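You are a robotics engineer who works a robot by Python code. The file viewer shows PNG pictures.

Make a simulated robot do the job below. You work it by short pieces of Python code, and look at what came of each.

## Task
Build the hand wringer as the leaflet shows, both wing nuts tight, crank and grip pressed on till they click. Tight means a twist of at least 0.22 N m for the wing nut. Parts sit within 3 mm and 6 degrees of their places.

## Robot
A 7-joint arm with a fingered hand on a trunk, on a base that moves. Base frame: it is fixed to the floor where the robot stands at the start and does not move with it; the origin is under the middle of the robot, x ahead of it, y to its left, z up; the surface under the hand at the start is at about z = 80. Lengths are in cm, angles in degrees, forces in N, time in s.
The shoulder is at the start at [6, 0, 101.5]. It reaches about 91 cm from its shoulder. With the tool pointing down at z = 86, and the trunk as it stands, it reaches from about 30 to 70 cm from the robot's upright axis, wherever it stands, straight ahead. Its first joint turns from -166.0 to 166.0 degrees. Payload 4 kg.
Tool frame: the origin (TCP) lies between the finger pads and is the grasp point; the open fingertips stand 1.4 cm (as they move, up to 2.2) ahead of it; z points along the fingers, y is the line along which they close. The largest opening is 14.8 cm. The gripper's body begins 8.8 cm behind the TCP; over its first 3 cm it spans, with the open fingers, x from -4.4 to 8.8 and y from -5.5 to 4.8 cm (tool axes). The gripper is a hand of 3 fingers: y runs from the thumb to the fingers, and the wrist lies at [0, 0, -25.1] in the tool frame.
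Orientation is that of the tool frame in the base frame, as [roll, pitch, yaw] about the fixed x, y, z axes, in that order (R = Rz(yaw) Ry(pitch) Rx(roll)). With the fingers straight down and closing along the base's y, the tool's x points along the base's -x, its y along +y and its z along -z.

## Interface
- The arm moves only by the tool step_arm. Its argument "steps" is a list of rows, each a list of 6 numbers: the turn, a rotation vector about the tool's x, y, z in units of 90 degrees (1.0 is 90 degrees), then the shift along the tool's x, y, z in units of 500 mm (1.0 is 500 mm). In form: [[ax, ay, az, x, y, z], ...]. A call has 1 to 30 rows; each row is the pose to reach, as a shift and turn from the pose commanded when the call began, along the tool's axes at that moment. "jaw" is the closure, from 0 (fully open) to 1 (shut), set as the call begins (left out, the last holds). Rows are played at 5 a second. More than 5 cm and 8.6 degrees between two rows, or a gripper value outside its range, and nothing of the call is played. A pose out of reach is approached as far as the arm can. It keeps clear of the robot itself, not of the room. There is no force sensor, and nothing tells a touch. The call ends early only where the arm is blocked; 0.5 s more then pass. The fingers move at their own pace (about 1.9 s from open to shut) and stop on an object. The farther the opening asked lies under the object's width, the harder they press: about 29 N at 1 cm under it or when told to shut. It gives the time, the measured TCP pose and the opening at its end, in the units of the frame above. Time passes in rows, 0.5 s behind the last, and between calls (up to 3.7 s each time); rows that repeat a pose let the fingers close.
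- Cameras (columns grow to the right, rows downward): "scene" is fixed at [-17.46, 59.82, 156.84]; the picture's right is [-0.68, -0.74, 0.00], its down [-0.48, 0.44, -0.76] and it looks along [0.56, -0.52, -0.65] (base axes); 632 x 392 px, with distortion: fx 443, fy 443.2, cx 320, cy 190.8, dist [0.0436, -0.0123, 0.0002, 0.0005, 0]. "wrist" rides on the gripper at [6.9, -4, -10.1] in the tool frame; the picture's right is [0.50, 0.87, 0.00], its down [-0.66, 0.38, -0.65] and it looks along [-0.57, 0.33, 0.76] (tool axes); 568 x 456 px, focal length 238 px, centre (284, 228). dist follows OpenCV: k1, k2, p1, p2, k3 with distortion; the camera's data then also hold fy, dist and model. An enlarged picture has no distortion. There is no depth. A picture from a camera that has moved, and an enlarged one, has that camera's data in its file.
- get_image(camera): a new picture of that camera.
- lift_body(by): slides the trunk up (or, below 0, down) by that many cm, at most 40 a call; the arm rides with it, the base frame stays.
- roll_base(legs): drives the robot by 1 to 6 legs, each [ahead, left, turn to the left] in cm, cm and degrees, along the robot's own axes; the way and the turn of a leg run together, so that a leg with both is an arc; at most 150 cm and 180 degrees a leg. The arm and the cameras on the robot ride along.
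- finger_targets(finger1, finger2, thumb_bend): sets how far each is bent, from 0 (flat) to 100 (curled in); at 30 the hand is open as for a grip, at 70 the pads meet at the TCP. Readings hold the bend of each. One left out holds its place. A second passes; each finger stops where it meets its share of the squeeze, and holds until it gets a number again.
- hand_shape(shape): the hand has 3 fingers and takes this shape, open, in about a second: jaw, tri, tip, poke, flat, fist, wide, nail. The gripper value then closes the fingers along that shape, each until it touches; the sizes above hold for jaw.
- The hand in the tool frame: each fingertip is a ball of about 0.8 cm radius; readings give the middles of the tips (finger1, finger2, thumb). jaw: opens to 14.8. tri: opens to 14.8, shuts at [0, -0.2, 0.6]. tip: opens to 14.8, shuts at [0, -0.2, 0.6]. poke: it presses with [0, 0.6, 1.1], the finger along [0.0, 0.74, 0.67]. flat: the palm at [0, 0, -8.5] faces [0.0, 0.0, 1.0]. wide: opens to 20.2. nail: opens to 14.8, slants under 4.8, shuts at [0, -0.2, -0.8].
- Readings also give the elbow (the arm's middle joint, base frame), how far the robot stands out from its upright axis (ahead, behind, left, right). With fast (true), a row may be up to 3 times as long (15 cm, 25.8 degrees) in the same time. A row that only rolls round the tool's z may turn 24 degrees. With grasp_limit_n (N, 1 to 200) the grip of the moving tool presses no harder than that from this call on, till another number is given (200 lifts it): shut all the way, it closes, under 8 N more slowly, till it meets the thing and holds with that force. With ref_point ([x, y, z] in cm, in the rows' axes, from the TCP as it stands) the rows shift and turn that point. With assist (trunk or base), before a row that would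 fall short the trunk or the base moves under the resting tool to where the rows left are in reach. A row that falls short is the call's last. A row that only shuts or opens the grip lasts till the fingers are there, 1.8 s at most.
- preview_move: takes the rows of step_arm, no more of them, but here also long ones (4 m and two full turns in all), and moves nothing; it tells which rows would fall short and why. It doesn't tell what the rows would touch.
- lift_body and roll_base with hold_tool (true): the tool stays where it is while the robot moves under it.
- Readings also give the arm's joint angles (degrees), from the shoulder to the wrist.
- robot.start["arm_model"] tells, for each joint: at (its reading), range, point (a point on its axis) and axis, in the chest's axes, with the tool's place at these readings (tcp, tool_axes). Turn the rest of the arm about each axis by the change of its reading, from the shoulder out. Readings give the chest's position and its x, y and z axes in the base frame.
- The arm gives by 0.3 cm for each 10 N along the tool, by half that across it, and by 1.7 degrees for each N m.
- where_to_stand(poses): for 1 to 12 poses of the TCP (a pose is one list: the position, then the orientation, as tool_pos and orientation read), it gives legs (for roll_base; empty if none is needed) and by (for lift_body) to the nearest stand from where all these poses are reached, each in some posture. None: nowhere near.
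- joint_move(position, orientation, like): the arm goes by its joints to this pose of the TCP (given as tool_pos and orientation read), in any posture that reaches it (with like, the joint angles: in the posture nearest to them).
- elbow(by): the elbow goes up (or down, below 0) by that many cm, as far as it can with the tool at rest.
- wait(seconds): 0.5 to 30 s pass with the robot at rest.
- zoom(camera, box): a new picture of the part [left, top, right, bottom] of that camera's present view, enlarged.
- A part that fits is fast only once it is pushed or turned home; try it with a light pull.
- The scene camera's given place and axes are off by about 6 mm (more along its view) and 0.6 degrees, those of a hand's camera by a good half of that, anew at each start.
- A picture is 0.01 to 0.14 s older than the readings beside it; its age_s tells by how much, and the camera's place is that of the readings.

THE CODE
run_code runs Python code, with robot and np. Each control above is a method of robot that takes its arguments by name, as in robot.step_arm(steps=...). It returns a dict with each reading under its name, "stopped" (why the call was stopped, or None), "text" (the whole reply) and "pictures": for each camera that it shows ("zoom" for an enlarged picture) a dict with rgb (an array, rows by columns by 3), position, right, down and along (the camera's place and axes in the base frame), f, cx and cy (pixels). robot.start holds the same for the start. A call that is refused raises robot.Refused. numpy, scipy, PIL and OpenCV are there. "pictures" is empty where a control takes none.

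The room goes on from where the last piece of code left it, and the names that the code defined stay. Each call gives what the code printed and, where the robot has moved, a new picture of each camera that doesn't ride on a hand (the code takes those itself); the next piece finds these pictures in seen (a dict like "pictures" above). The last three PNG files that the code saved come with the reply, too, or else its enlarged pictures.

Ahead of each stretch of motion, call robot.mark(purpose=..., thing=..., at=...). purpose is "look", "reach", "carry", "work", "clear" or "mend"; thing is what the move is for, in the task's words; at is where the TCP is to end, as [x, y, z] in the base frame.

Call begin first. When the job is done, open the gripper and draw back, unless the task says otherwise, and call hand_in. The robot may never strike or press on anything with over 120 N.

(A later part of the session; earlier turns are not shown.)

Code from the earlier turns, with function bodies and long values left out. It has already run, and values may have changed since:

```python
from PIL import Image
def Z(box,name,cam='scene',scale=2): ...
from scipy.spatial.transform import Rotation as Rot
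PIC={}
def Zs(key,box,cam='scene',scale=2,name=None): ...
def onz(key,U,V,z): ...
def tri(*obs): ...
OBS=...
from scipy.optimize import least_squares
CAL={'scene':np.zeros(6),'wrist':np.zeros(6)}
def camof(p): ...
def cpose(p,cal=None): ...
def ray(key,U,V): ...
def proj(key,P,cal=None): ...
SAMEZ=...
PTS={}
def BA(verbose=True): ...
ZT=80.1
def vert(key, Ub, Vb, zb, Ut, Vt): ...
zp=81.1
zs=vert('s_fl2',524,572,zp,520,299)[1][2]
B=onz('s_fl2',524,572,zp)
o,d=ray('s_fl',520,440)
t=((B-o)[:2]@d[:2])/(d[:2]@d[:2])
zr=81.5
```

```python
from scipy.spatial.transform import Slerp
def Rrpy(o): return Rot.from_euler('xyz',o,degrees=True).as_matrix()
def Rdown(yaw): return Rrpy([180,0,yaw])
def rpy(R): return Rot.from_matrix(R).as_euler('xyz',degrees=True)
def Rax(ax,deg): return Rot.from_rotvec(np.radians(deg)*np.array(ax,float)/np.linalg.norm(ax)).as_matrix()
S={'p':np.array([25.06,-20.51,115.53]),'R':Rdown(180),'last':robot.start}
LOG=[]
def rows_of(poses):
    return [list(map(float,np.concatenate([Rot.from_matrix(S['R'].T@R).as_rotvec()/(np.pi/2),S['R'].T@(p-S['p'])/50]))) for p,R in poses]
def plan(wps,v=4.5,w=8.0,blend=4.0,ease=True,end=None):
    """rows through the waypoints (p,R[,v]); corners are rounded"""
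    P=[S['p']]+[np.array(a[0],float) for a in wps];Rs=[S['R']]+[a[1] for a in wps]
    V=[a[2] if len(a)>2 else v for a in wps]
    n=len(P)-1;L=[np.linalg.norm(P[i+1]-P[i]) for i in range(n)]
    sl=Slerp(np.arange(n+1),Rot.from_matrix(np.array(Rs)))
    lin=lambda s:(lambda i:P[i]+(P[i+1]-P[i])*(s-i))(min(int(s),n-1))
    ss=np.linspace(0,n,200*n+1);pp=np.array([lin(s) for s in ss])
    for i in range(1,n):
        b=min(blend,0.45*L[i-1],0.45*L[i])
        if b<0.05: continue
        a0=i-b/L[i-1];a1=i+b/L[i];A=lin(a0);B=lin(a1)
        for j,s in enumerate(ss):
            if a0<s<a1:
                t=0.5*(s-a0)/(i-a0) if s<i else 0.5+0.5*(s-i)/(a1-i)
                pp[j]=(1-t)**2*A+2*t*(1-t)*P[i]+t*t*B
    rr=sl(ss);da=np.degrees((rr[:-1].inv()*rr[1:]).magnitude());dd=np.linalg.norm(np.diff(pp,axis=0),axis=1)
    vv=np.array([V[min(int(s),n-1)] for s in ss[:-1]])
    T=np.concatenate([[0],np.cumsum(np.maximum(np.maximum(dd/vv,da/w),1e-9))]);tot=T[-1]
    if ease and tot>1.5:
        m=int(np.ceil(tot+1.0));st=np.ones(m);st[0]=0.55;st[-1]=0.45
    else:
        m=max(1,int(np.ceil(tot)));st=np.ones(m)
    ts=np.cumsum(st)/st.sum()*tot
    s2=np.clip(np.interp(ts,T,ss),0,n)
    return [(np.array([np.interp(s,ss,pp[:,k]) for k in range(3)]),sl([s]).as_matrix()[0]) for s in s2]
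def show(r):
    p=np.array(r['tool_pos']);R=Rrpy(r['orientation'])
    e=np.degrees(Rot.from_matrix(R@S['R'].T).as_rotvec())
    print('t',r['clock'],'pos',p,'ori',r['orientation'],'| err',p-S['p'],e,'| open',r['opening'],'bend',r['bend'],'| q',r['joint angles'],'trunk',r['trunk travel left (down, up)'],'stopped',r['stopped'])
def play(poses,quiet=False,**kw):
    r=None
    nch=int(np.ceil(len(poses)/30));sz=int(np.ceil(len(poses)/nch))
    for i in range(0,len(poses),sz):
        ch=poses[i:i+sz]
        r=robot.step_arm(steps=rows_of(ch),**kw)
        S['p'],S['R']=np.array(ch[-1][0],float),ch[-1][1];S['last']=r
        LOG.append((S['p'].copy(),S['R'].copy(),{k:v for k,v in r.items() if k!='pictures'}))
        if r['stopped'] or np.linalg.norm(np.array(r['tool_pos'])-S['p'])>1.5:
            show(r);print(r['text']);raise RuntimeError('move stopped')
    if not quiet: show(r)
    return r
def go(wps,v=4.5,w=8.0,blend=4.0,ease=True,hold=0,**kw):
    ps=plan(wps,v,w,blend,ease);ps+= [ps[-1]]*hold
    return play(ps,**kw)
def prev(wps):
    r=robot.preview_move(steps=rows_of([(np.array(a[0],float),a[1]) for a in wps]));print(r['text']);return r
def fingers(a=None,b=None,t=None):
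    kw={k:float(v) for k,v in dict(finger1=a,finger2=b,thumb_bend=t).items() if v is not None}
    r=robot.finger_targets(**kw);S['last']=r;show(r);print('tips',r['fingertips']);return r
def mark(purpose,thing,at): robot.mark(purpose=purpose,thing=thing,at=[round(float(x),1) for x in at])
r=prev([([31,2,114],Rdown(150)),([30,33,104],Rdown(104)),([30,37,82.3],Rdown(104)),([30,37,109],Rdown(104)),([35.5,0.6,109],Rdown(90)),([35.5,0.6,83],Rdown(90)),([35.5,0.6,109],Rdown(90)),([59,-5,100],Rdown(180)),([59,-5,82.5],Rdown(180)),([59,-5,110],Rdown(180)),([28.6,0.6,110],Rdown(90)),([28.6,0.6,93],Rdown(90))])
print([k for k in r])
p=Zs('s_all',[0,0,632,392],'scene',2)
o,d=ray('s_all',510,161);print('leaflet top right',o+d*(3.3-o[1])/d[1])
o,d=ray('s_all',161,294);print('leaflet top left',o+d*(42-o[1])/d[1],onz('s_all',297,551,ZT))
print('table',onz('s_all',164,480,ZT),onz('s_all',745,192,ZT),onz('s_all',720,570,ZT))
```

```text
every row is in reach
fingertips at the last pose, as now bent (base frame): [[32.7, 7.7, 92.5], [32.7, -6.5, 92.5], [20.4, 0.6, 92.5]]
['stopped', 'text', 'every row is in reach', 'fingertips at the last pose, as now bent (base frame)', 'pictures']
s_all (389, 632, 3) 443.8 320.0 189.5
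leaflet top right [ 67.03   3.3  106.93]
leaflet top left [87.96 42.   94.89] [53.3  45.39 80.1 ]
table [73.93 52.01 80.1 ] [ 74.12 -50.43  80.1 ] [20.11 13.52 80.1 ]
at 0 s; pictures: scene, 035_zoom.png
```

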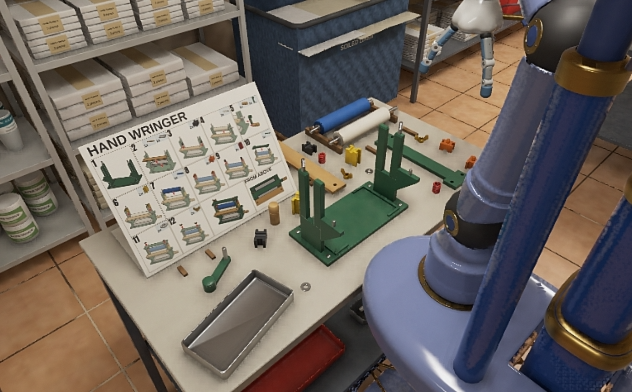

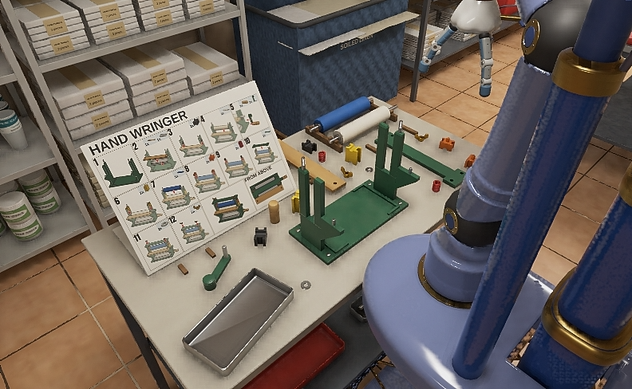

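```python
mark('reach','tray',[30,37,82.3])
go([([28,2,112],Rdown(150))])
r=robot.get_image(camera='wrist');Image.fromarray(r['pictures']['wrist']['rgb']).resize((1136,912),Image.LANCZOS).save('a.png')
PIC['w1']=dict(r['pictures']['wrist'],scale=2)
def Zat(key,P,half,cam='wrist',name=None,scale=2,ref=None):
    """zoom about the projection of the base point P (half = half width in pixels of the plain view)"""
    full=robot.get_image(camera=cam)['pictures'][cam];full=dict(full,scale=1)
    u,v=proj(full,P);H,W=full['rgb'].shape[:2];hh=half*H/W
    u=min(max(u,half),W-half);v=min(max(v,hh),H-hh)
    return Zs(key,[round(float(x),1) for x in (u-half,v-hh,u+half,v+hh)],cam,scale,name)
Zat('w1L',[35,13,94],110,name='b.png')
Zat('w1R',[35,-12,94],110,name='c.png')
```

```text
t 1.9 pos [ 27.97   1.98 112.26] ori [-179.8, -0.1, 150.1] | err [-0.03 -0.02  0.26] [-0.12  0.19  0.1 ] | open 14.82 bend [30.0, 30.0, 30.0] | q [24.1, -25.8, 18.2, 114.2, 7.8, 90.6, -67.6] trunk [-45.0, 14.0] stopped None
w1L (456, 568, 3) 613.1 72.0 370.0
w1R (456, 568, 3) 613.1 565.4 369.5
at 2 s; pictures: scene, a.png, b.png, c.png
```

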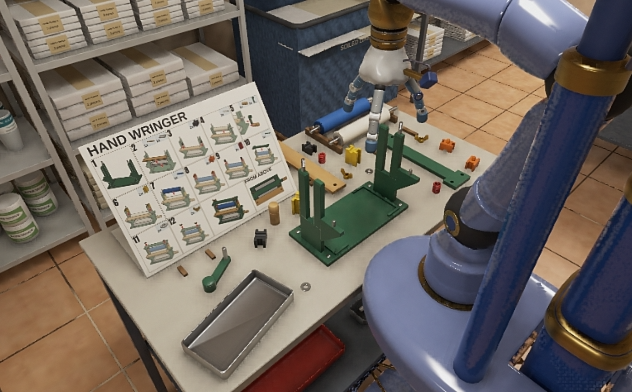

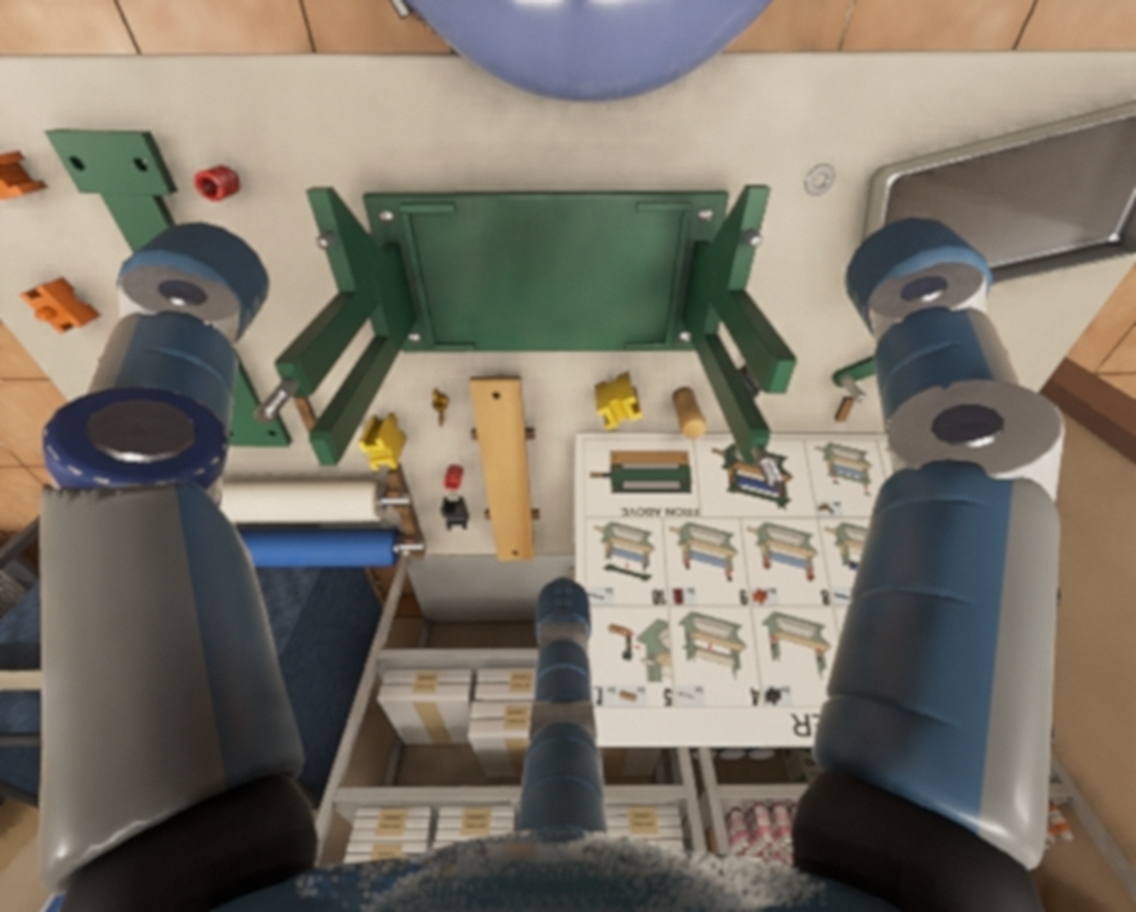

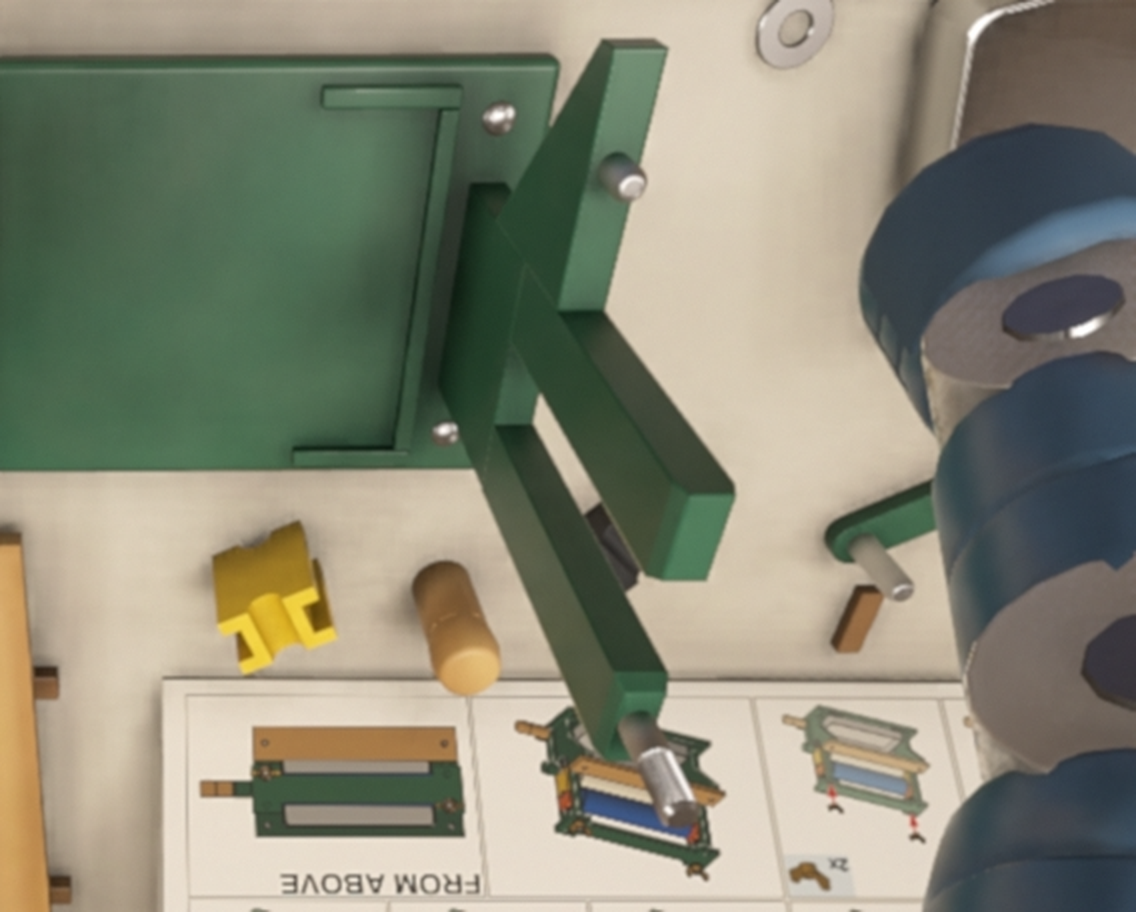

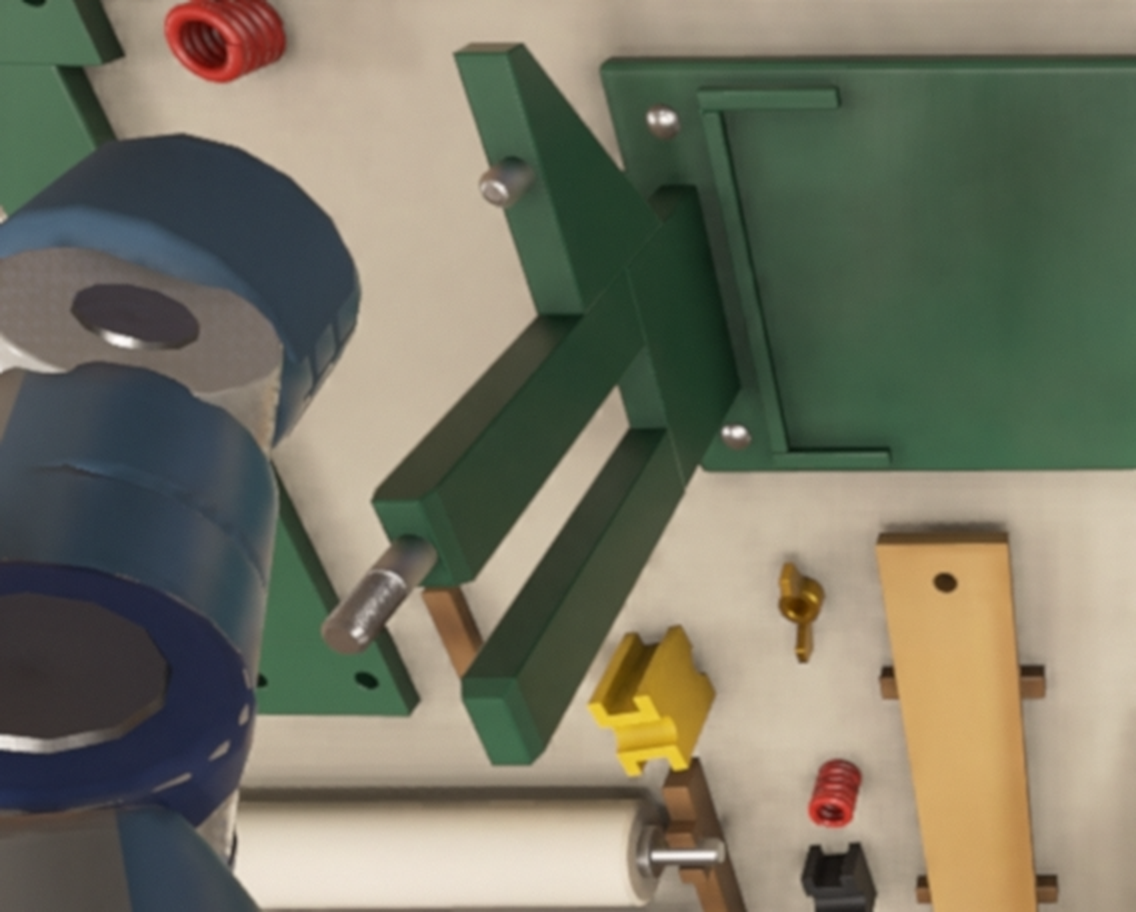

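```python
def add(name,*o): OBS.setdefault(name,[]).extend(o)
r=robot.get_image(camera='wrist');show(r)
for k in ['w1','w1L','w1R']: print(PIC[k]['position'],PIC[k]['along'])
add('scr_Ln',('w1L',499,117));add('scr_Lf',('w1L',446,433));add('pinL',('w1L',630,186));add('washL',('w1L',795,28))
add('studL',('w1L',680,812),('s_fl',310,105));add('grip_top',('w1L',470,669));add('crpin',('w1L',901,591),('s_cr',676,153))
add('scr_Rn',('w1R',663,121));add('scr_Rf',('w1R',736,436));add('pinR',('w1R',495,190));add('studR',('w1R',344,638))
add('spr2',('w1R',205,40));add('spr1',('w1R',831,809));add('nut1',('w1R',799,606));add('brd_n',('w1R',945,582),('s_fl',692,414))
add('brRn_out',('w1R',456,54));add('brRn_in',('w1R',511,53))
add('brLn_out',('w1L',668,48),('s_fl2',755,341));add('brLn_in',('w1L',613,49),('s_fl2',804,306))
add('ylR_fp',('w1R',688,768));add('ylR_fm',('w1R',627,776))
add('pLn_ni',('w1L',690,494),('s_fl',563,391));add('pLn_no',('w1L',733,494),('s_fl',524,417));add('pLn_fo',('w1L',706,580),('s_fl',445,361));add('pLn_fi',('w1L',663,580),('s_fl',484,337))
add('pRf_fi',('w1R',528,765),('s_fr',446,114));add('pRf_fo',('w1R',492,765),('s_fr',478,98));add('pRf_no',('w1R',466,699),('s_fr',553,135));add('pRf_ni',('w1R',504,699),('s_fr',522,153))
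SAMEZ+= [['studL','studR'],['brRn_out','brRn_in','brLn_out','brLn_in'],['pLn_ni','pLn_no','pLn_fo','pLn_fi','pRf_fi','pRf_fo','pRf_no','pRf_ni']]
print(BA())
Zat('s_h1',[28,2,116],50,'scene','a.png')
```

```text
Traceback (most recent call last):
  File "code17", line 2, in <module>
    r=robot.get_image(camera='wrist');show(r)
                                      ~~~~^^^
  File "code15", line 37, in show
    p=np.array(r['tool_pos']);R=Rrpy(r['orientation'])
               ~^^^^^^^^^^^^
KeyError: 'tool_pos'
at 2 s; pictures: none, as the robot has not moved
```

```python
for k in ['w0a','w1','w1L','w1R']: print(PIC[k]['position'],np.array(PIC[k]['along'])*100)
print(r['text'])
add('scr_Ln',('w1L',499,117));add('scr_Lf',('w1L',446,433));add('pinL',('w1L',630,186));add('washL',('w1L',795,28))
add('studL',('w1L',680,812),('s_fl',310,105));add('grip_top',('w1L',470,669));add('crpin',('w1L',901,591),('s_cr',676,153))
add('scr_Rn',('w1R',663,121));add('scr_Rf',('w1R',736,436));add('pinR',('w1R',495,190));add('studR',('w1R',344,638))
add('spr2',('w1R',205,40));add('spr1',('w1R',831,809));add('nut1',('w1R',799,606));add('brd_n',('w1R',945,582),('s_fl',692,414))
add('brRn_out',('w1R',456,54));add('brRn_in',('w1R',511,53))
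add('brLn_out',('w1L',668,48),('s_fl2',755,341));add('brLn_in',('w1L',613,49),('s_fl2',804,306))
add('ylR_fp',('w1R',688,768));add('ylR_fm',('w1R',627,776))
add('pLn_ni',('w1L',690,494),('s_fl',563,391));add('pLn_no',('w1L',733,494),('s_fl',524,417));add('pLn_fo',('w1L',706,580),('s_fl',445,361));add('pLn_fi',('w1L',663,580),('s_fl',484,337))
add('pRf_fi',('w1R',528,765),('s_fr',446,114));add('pRf_fo',('w1R',492,765),('s_fr',478,98));add('pRf_no',('w1R',466,699),('s_fr',553,135));add('pRf_ni',('w1R',504,699),('s_fr',522,153))
SAMEZ+= [['studL','studR'],['brRn_out','brRn_in','brLn_out','brLn_in'],['pLn_ni','pLn_no','pLn_fo','pLn_fi','pRf_fi','pRf_fo','pRf_no','pRf_ni']]
print(BA())
Zat('s_h1',[28,2,116],50,'scene','a.png')
```

```text
[ 18.16 -24.43 125.75] [ 56.72  32.48 -75.69]
[ 20.09   1.99 122.24] [ 65.29   0.05 -75.74]
[ 20.09   1.99 122.24] [ 65.29   0.05 -75.74]
[ 20.09   1.99 122.24] [ 65.29   0.05 -75.74]
taken
cal {'scene': array([ 0.28, -0.02,  0.12,  0.08,  0.1 ,  0.43]), 'wrist': array([ 0.01, -0.05, -0.08, -0.01,  0.24,  0.39])} sd [0.33 0.27 0.55 0.1  0.15 0.14 0.17 0.21 0.28 0.12 0.14 0.16] rms 0.46185913798514877
scr_Rn [ 30.1  -11.99  81.5 ] [0.2  0.16 0.32]
scr_Rf [ 40.56 -11.99  81.5 ] [0.18 0.15 0.32]
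scr_Lf [40.54 13.18 81.5 ] [0.2  0.19 0.32]
scr_Ln [30.05 13.14 81.5 ] [0.21 0.2  0.32]
pinR [ 28.57 -11.98  93.48] [0.19 0.16 0.29]
pinL [28.55 13.12 93.47] [0.21 0.19 0.29]
studR [ 33.   -12.   104.32] [0.17 0.15 0.28]
washR [ 45.68 -17.74  80.45] [0.18 0.15 0.32]
brRn_out [ 26.14 -12.61  92.01] [0.2  0.16 0.29]
brRn_in [ 26.12 -11.4   92.01] [0.2  0.16 0.29]
bkR_fm [ 66.53 -13.09  82.57] [0.21 0.16 0.35]
bkR_fp [ 66.28 -10.63  82.59] [0.21 0.16 0.35]
ylR_fp [ 53.38 -15.84  85.12] [0.18 0.15 0.33]
ylR_fm [ 53.83 -18.34  85.1 ] [0.18 0.15 0.33]
ylR_np [ 49.83 -16.49  85.  ] [0.18 0.15 0.33]
spr1 [ 58.08 -11.16  82.87] [0.19 0.15 0.33]
nut1 [ 48.14 -11.1   81.43] [0.18 0.15 0.34]
bar_np [ 26.49 -29.34  81.39] [0.21 0.18 0.33]
bar_nm [ 26.4  -33.96  81.39] [0.22 0.2  0.33]
bar_fm [ 51.59 -34.51  81.39] [0.21 0.18 0.33]
bar_c_np [ 24.53 -28.18  81.39] [0.22 0.18 0.33]
spr2 [ 27.71 -24.    82.87] [0.21 0.18 0.32]
washL [27.88 21.88 80.44] [0.23 0.23 0.32]
grip_top [47.86 14.3  85.98] [0.2  0.19 0.32]
or1_fp [ 38.77 -41.02  82.61] [0.21 0.21 0.34]
or1_nm [ 35.73 -44.28  82.61] [0.22 0.22 0.34]
or2_fm [ 28.81 -41.98  82.6 ] [0.22 0.22 0.34]
or2_fp [ 28.18 -38.26  82.61] [0.22 0.21 0.34]
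studL [ 37.6   13.12 104.31] [0.19 0.18 0.28]
crpin [45.38 30.13 84.69] [0.22 0.25 0.32]
brd_n [46.44 -4.98 82.16] [0.21 0.17 0.36]
brLn_out [26.08 13.72 92.02] [0.22 0.19 0.29]
brLn_in [26.1  12.52 92.01] [0.21 0.19 0.29]
pLn_ni [ 31.91  12.7  101.28] [0.2  0.18 0.28]
pLn_no [ 31.91  13.57 101.26] [0.2  0.18 0.28]
pLn_fo [ 33.85  13.59 101.28] [0.19 0.18 0.28]
pLn_fi [ 33.86  12.7  101.28] [0.19 0.18 0.28]
pRf_fi [ 38.8  -11.66 101.27] [0.17 0.15 0.28]
pRf_fo [ 38.76 -12.51 101.27] [0.17 0.15 0.28]
pRf_no [ 36.83 -12.46 101.28] [0.18 0.15 0.28]
pRf_ni [ 36.84 -11.6  101.27] [0.18 0.15 0.28]
[[ 0.   -0.   -0.01  0.03 -0.01  0.03]
 [-0.    0.01  0.01  0.01  0.02 -0.04]]
s_h1 (389, 632, 3) 2786.1 -66.8 729.6
at 2 s; pictures: a.png
```

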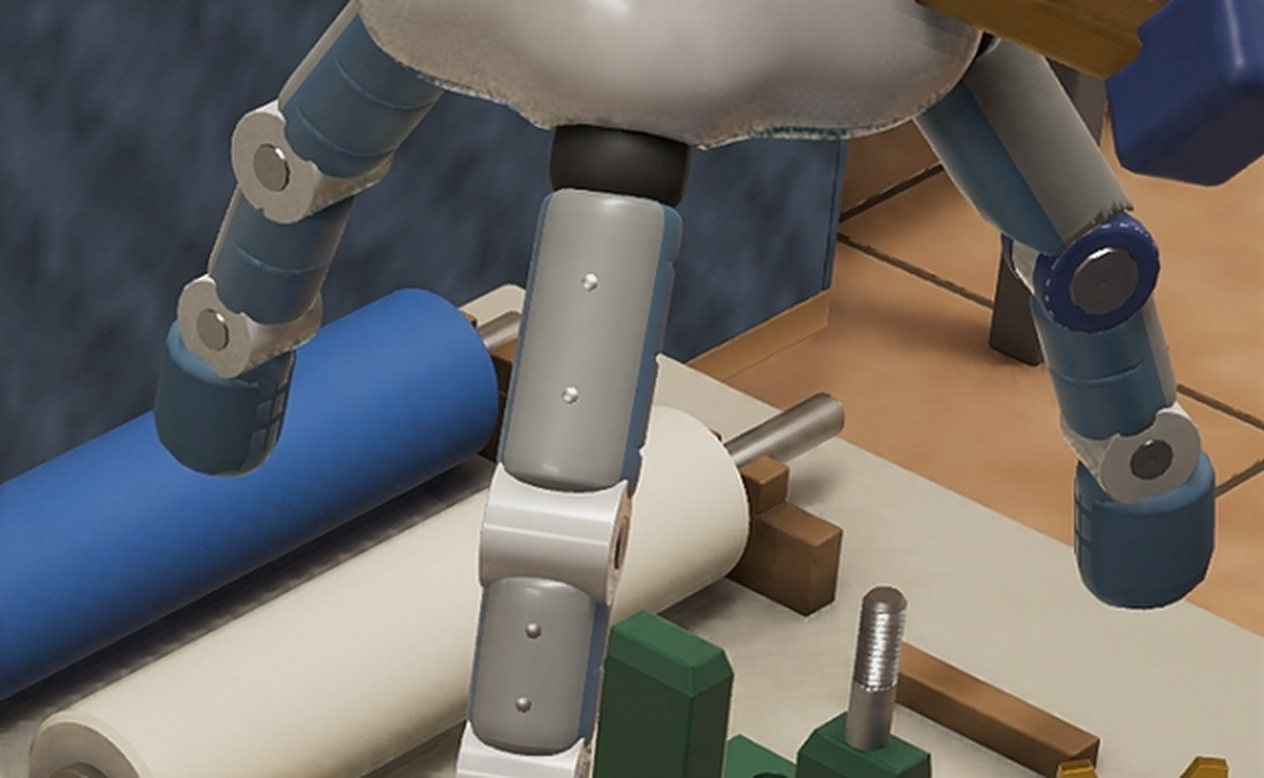

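```python
from PIL import ImageDraw
def img(key):
    p=PIC[key];s=p['scale'];im=Image.fromarray(p['rgb']);return im.resize((int(im.width*s),int(im.height*s)),Image.LANCZOS)
def overlay(key,name,lines=(),balls=(),pts=(),col=(255,0,255)):
    im=img(key);d=ImageDraw.Draw(im);p=PIC[key];o,R=cpose(p)
    for L in lines:
        q=proj(key,np.array(L));d.line([tuple(x) for x in q],fill=col,width=1)
    for c,rad in balls:
        c=np.array(c,float);n=(c-o)/np.linalg.norm(c-o);a=np.cross(n,[0.1,0.2,1]);a/=np.linalg.norm(a);b=np.cross(n,a)
        t=np.linspace(0,2*np.pi,40)[:,None];q=proj(key,c+rad*(np.cos(t)*a+np.sin(t)*b));d.line([tuple(x) for x in q],fill=(0,255,255),width=1)
    for P in pts:
        u,v=proj(key,P);d.line([(u-6,v),(u+6,v)],fill=(255,255,0));d.line([(u,v-6),(u,v+6)],fill=(255,255,0))
    im.save(name)
def circ(c,r,ax=(0,0,1),n=40):
    ax=np.array(ax,float);ax/=np.linalg.norm(ax);a=np.cross(ax,[1,0.01,0.02]);a/=np.linalg.norm(a);b=np.cross(ax,a);t=np.linspace(0,2*np.pi,n)[:,None]
    return np.array(c)+r*(np.cos(t)*a+np.sin(t)*b)
def tips(r=None):
    r=r or S['last'];return np.array(r['tool_pos'])+np.array(r['fingertips'])@Rrpy(r['orientation']).T
# tool pose from a wrist picture
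_p=robot.start;_w=PIC['w0a']
CAMR=Rrpy(_p['orientation']).T@np.array([_w['right'],_w['down'],_w['along']]).T
print(CAMR*100, Rrpy(_p['orientation']).T@(_w['position']-np.array(_p['tool_pos'])))
_p=S['last'];_w=PIC['w1']
print(Rrpy(_p['orientation']).T@np.array([_w['right'],_w['down'],_w['along']]).T*100, Rrpy(_p['orientation']).T@(_w['position']-np.array(_p['tool_pos'])))
T=tips();T[:,2]-=0.14
overlay('s_h1','a.png',balls=[(t,0.8) for t in T])
overlay('w1','b.png',balls=[(t,0.8) for t in T])
overlay('s_hand','c.png',balls=[(t,0.8) for t in tips(robot.start)])
```

```text
[[ 49.96 -65.53 -56.66]
 [ 86.63  37.87  32.58]
 [  0.11 -65.35  75.69]] [  6.88  -3.95 -10.24]
[[ 50.01 -65.44 -56.71]
 [ 86.6   37.71  32.85]
 [ -0.11 -65.54  75.53]] [ 6.85 -3.95 -9.95]
at 2 s; pictures: a.png, b.png, c.png
```

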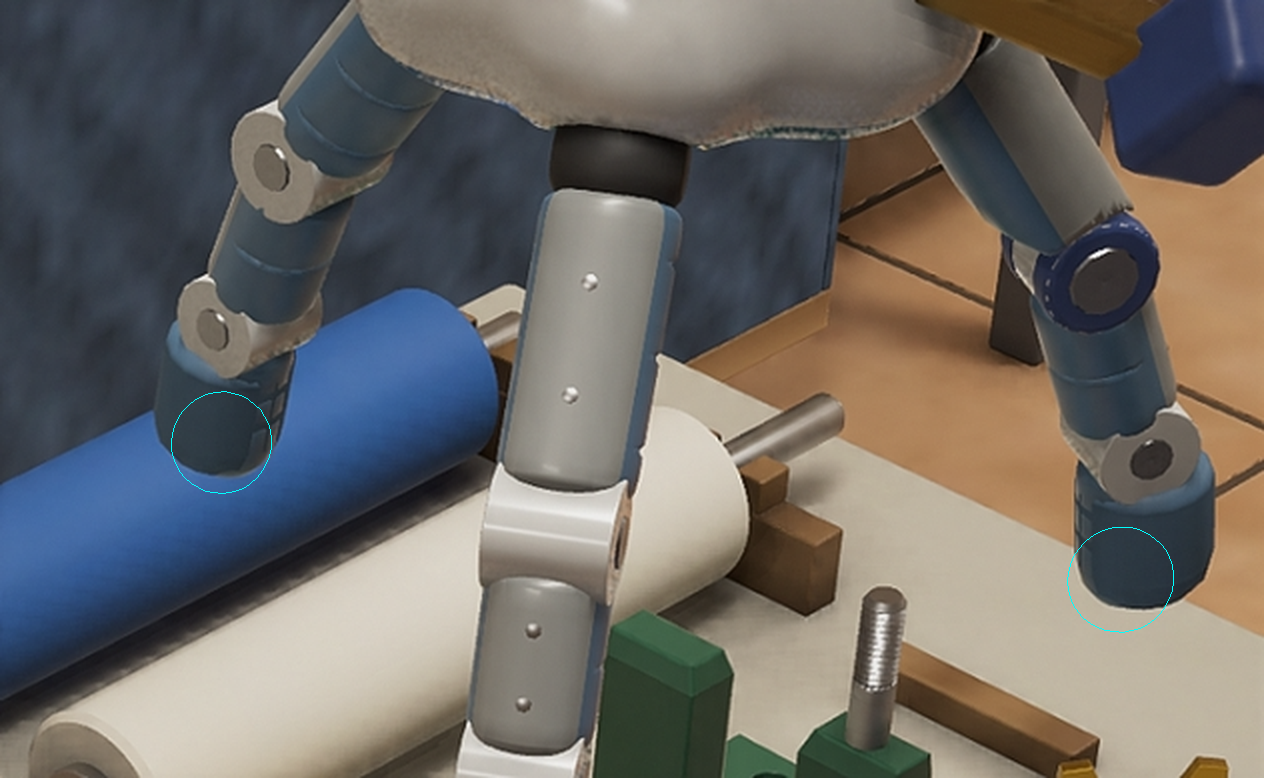

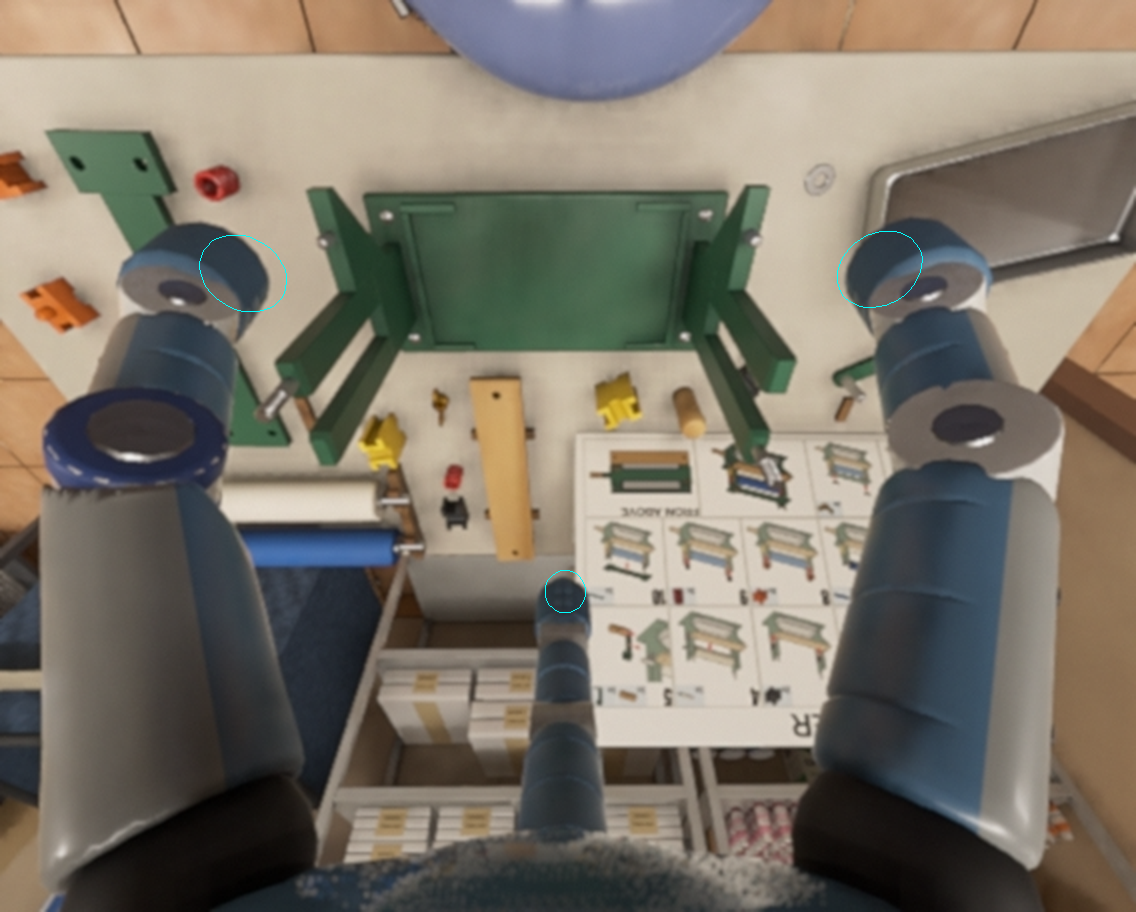

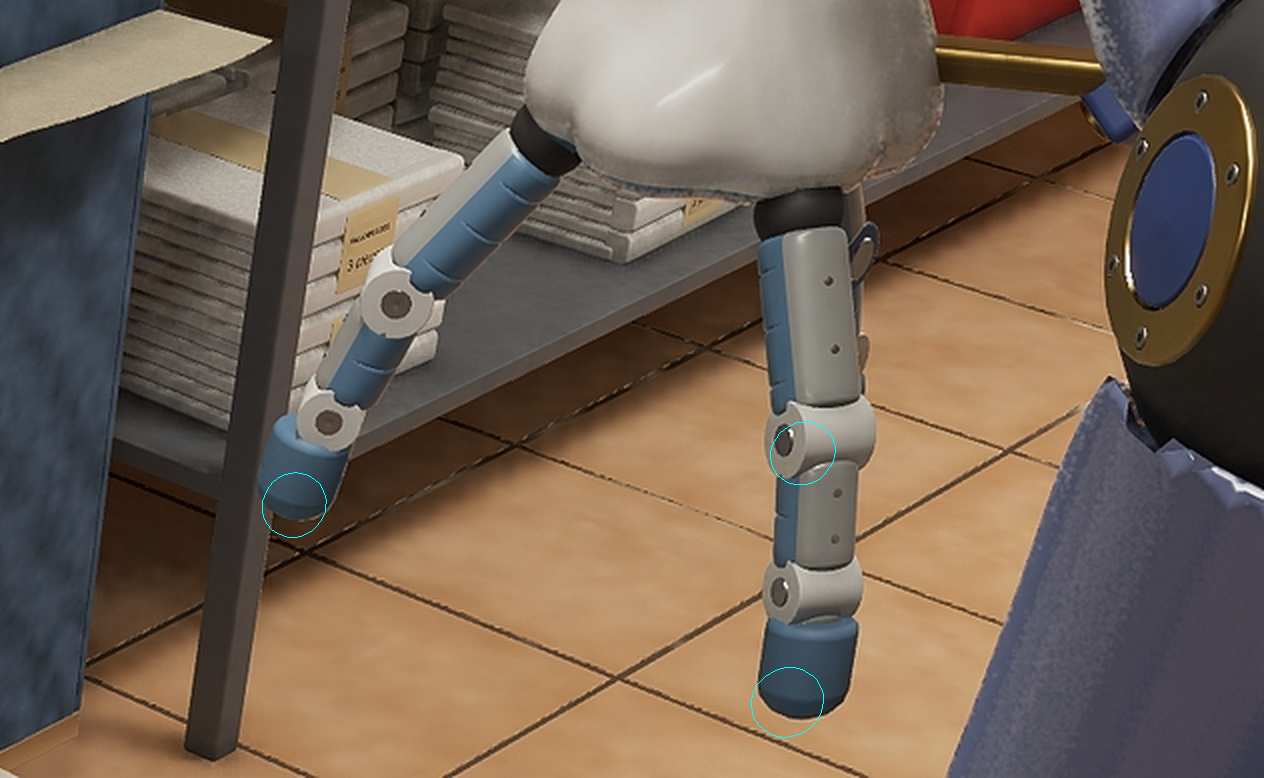

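```python
go([([29.5,26,110],Rdown(115)),([30.5,37,96],Rdown(104))],blend=7)
def W(key,name=None):
    r=robot.get_image(camera='wrist');PIC[key]=dict(r['pictures']['wrist'],scale=2)
    if name: img(key).save(name)
    print(key,PIC[key]['position'])
Zat('s_h2',[30.5,37,97],70,'scene','c.png')
r=robot.hand_shape(shape='wide');S['last']=r;show(r);print(r['fingertips'])
W('w2','a.png')
Zat('w2b',[44,24,82],90,name='b.png')
```

```text
t 4.7 pos [30.41 37.02 96.26] ori [-180.0, 0.0, 104.4] | err [-0.09  0.02  0.26] [-0.   0.   0.4] | open 14.82 bend [30.0, 30.0, 30.0] | q [74.3, -33.2, 111.8, 98.5, 32.4, 71.0, 15.3] trunk [-45.0, 14.0] stopped None
s_h2 (389, 632, 3) 1991.5 725.7 -141.1
t 5.6 pos [30.4  37.07 96.27] ori [180.0, 0.1, 103.7] | err [-0.1   0.07  0.27] [-0.1  -0.02 -0.3 ] | open 20.07 bend [5.0, 5.0, 0.0] | q [74.2, -33.3, 111.6, 98.5, 32.6, 71.0, 15.7] trunk [-45.0, 14.0] stopped None
[[9.57, 5.51, -1.12], [-9.48, 5.58, -1.09], [-0.03, -10.83, -1.29]]
w2 [ 25.    42.71 106.23]
w2b (456, 568, 3) 748.9 273.0 138.8
at 6 s; pictures: scene, c.png, a.png, b.png
```

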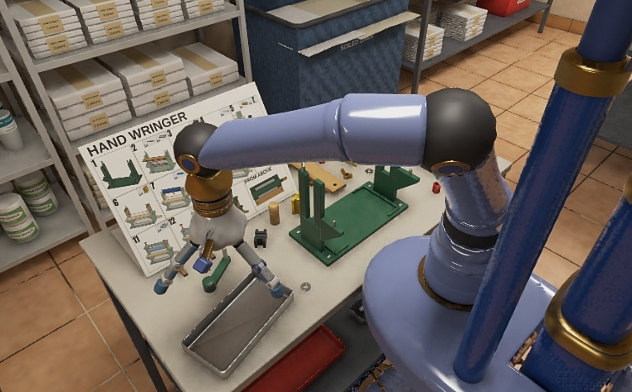

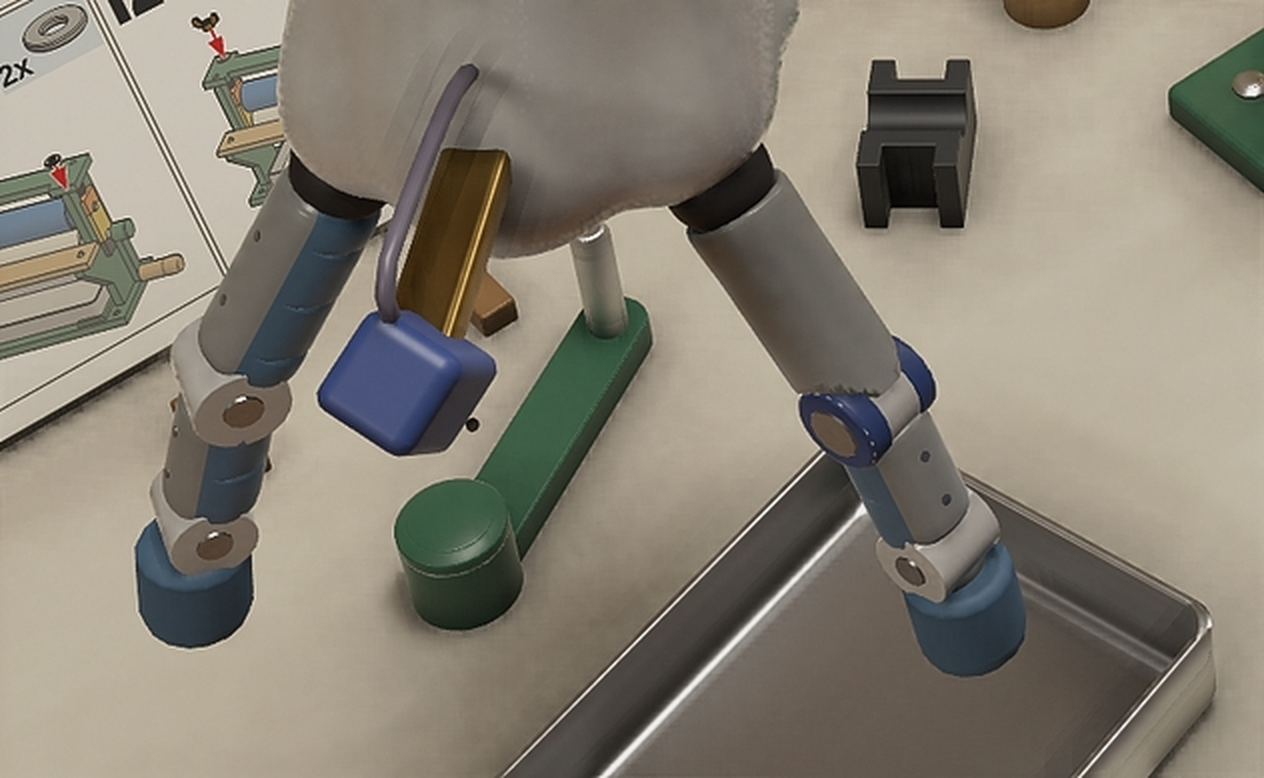

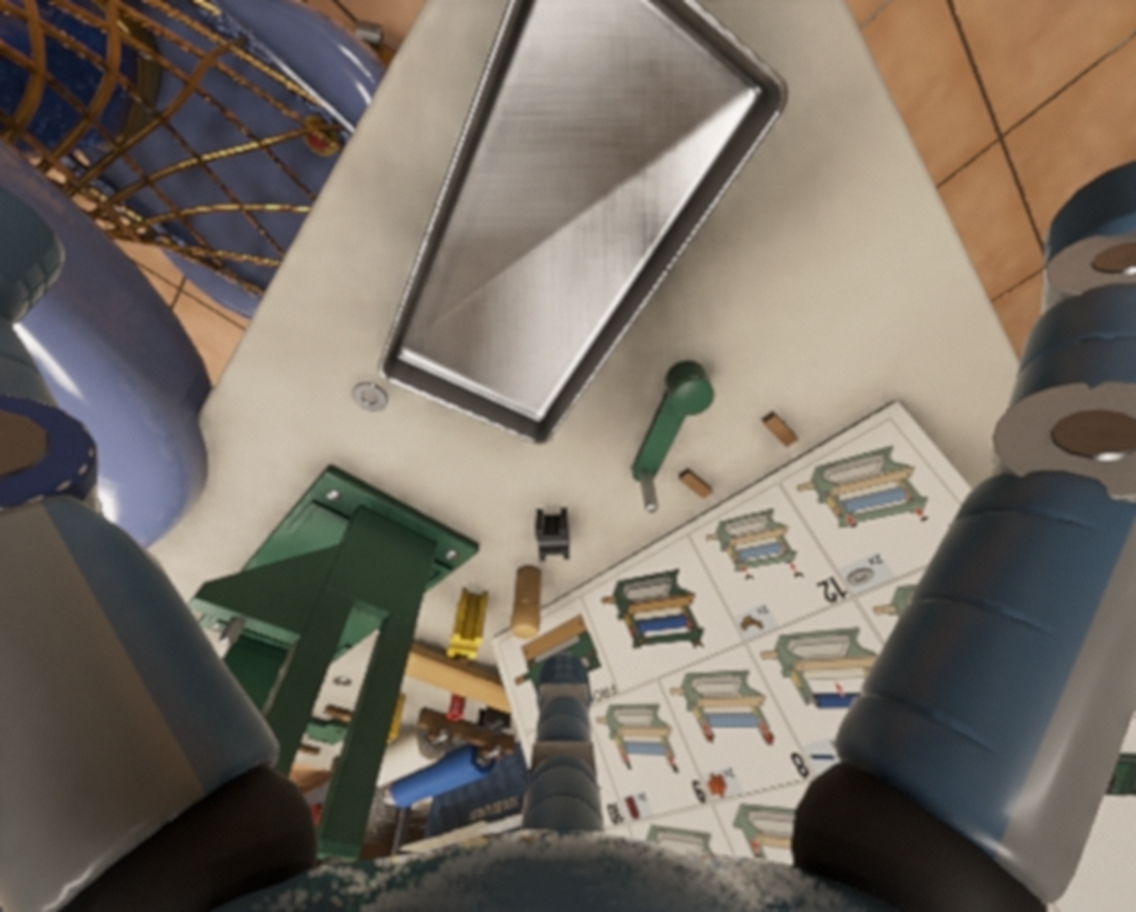

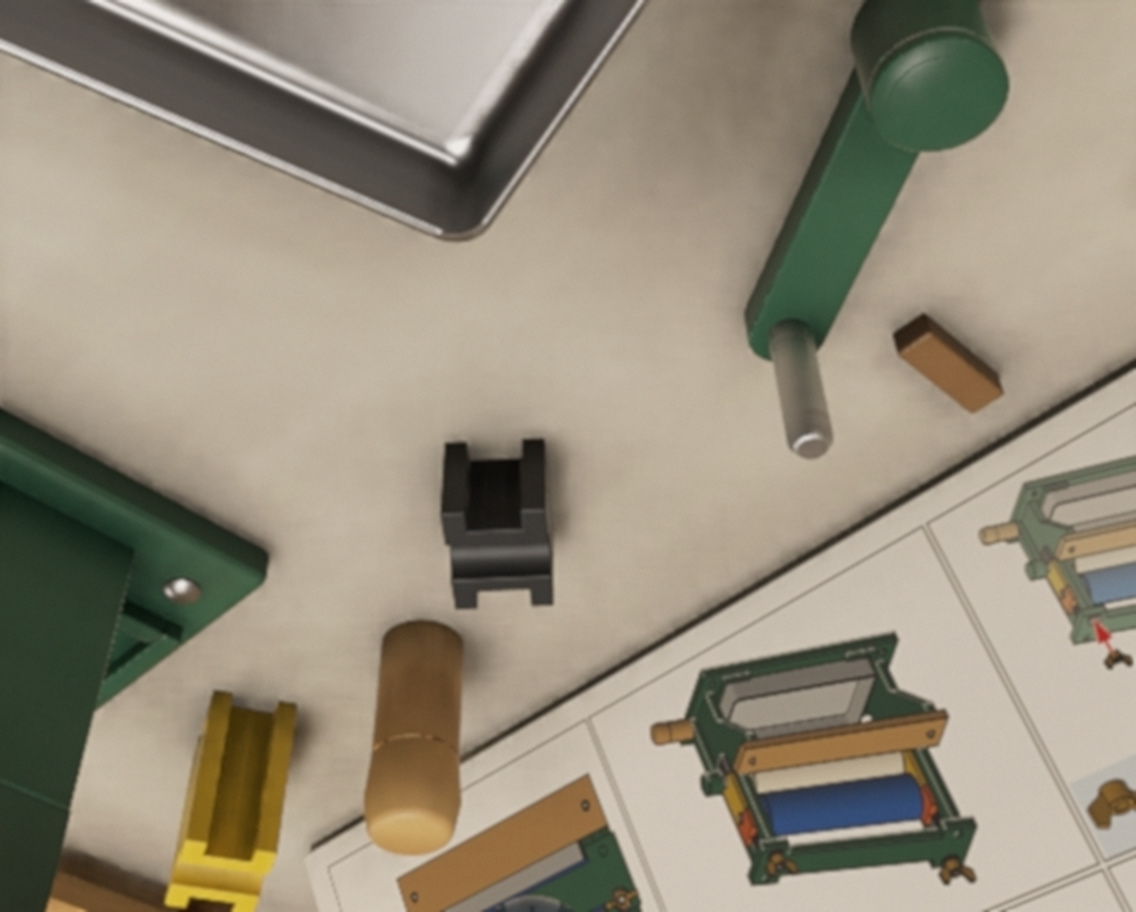

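```python
for k in ['w2','w2b']: 
    _w=PIC[k];_p=S['last']
    print(_w['position'],Rrpy(_p['orientation']).T@(_w['position']-np.array(_p['tool_pos'])), (Rrpy(_p['orientation']).T@np.array([_w['right'],_w['down'],_w['along']]).T*100).ravel())
add('crpin',('w2b',810,444));add('scr_Lf',('w2b',181,590));add('grip_top',('w2b',411,831));add('washL',('w2',370,396));add('scr_Ln',('w2',333,496))
add('bkL_a',('w2b',548,512),('s_gb',378,629));add('bkL_b',('w2b',443,515),('s_gb',516,628));add('bkL_c',('w2b',455,608),('s_gb',529,490));add('bkL_d',('w2b',553,604),('s_gb',398,490))
add('hub_top',('w2b',937,95),('s_cr',490,545))
add('blkA_fl',('w2b',1003,392),('s_cr',449,190));add('blkA_fr',('w2b',975,412),('s_cr',492,165))
SAMEZ+=[['bkL_a','bkL_b','bkL_c','bkL_d','bkR_fm','bkR_fp']]
print(BA())
Zat('w2c',[32,44,82],100,name='a.png');Zat('w2d',[31,29,82],90,name='b.png')
```

```text
[ 25.    42.71 106.23] [ 6.74 -3.91 -9.97] [ 50.34 -65.41 -56.46  86.41  37.89  33.12  -0.26 -65.46  75.6 ]
[ 25.    42.71 106.23] [ 6.74 -3.91 -9.97] [ 50.34 -65.41 -56.46  86.41  37.89  33.12  -0.26 -65.46  75.6 ]
cal {'scene': array([ 0.43, -0.13,  0.5 ,  0.07,  0.1 ,  0.37]), 'wrist': array([-0.05, -0.04, -0.06,  0.06,  0.25,  0.36])} sd [0.32 0.24 0.38 0.09 0.15 0.12 0.16 0.19 0.25 0.11 0.13 0.15] rms 0.5060364690752217
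scr_Rn [ 30.05 -12.06  81.64] [0.14 0.14 0.29]
scr_Rf [ 40.47 -12.05  81.65] [0.13 0.12 0.29]
scr_Lf [40.41 13.03 81.65] [0.11 0.11 0.29]
scr_Ln [29.98 12.98 81.64] [0.13 0.13 0.29]
pinR [ 28.54 -12.05  93.57] [0.14 0.14 0.27]
pinL [28.5  12.97 93.57] [0.13 0.13 0.27]
studR [ 32.97 -12.06 104.36] [0.13 0.13 0.27]
washR [ 45.58 -17.78  80.59] [0.14 0.13 0.29]
brRn_out [ 26.12 -12.67  92.12] [0.15 0.14 0.27]
brRn_in [ 26.1  -11.46  92.11] [0.15 0.14 0.27]
bkR_fm [ 66.34 -13.13  82.67] [0.13 0.12 0.3 ]
bkR_fp [ 66.11 -10.69  82.68] [0.13 0.11 0.3 ]
ylR_fp [ 53.24 -15.87  85.24] [0.13 0.12 0.3 ]
ylR_fm [ 53.7  -18.36  85.22] [0.14 0.12 0.3 ]
ylR_np [ 49.71 -16.52  85.12] [0.13 0.12 0.3 ]
spr1 [ 57.91 -11.2   83.  ] [0.13 0.11 0.29]
nut1 [ 48.02 -11.15  81.56] [0.13 0.12 0.3 ]
bar_np [ 26.48 -29.35  81.53] [0.18 0.17 0.29]
bar_nm [ 26.39 -33.95  81.53] [0.19 0.18 0.29]
bar_fm [ 51.47 -34.47  81.53] [0.18 0.16 0.29]
bar_c_np [ 24.52 -28.19  81.53] [0.18 0.17 0.29]
spr2 [ 27.69 -24.03  83.01] [0.17 0.16 0.29]
washL [27.81 21.68 80.59] [0.14 0.14 0.29]
grip_top [47.71 14.15 86.13] [0.11 0.11 0.29]
or1_fp [ 38.72 -40.97  82.75] [0.19 0.19 0.3 ]
or1_nm [ 35.69 -44.22  82.75] [0.2 0.2 0.3]
or2_fm [ 28.79 -41.94  82.75] [0.2 0.2 0.3]
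or2_fp [ 28.17 -38.23  82.75] [0.19 0.19 0.3 ]
studL [ 37.52  12.98 104.35] [0.12 0.11 0.27]
crpin [45.23 29.9  84.77] [0.13 0.12 0.29]
brd_n [46.32 -5.05 82.29] [0.16 0.14 0.32]
brLn_out [26.04 13.56 92.12] [0.14 0.14 0.27]
brLn_in [26.06 12.36 92.12] [0.14 0.14 0.27]
pLn_ni [ 31.84  12.56 101.34] [0.13 0.12 0.27]
pLn_no [ 31.85  13.42 101.33] [0.13 0.13 0.27]
pLn_fo [ 33.78  13.44 101.34] [0.12 0.12 0.27]
pLn_fi [ 33.79  12.56 101.34] [0.12 0.12 0.27]
pRf_fi [ 38.73 -11.71 101.34] [0.14 0.13 0.27]
pRf_fo [ 38.69 -12.55 101.34] [0.14 0.13 0.27]
pRf_no [ 36.77 -12.5  101.34] [0.14 0.13 0.27]
pRf_ni [ 36.77 -11.64 101.34] [0.14 0.13 0.27]
bkL_a [44.34 22.82 82.67] [0.12 0.12 0.3 ]
bkL_b [42.57 20.92 82.67] [0.13 0.13 0.3 ]
bkL_c [45.28 18.45 82.67] [0.12 0.12 0.3 ]
bkL_d [47.02 20.31 82.68] [0.12 0.12 0.3 ]
hub_top [40.6  36.87 83.87] [0.61 0.25 0.86]
blkA_fl [50.86 31.97 80.85] [0.74 0.33 0.81]
blkA_fr [50.81 31.09 80.93] [0.67 0.31 0.74]
[[ 0.    0.01 -0.01  0.07 -0.01  0.05]
 [-0.   -0.02  0.02 -0.03  0.01 -0.04]
 [ 0.    0.01 -0.01  0.03  0.01 -0.01]]
w2c (456, 568, 3) 674.4 98.3 643.1
w2d (456, 568, 3) 749.4 429.2 369.2
at 6 s; pictures: a.png, b.png
```

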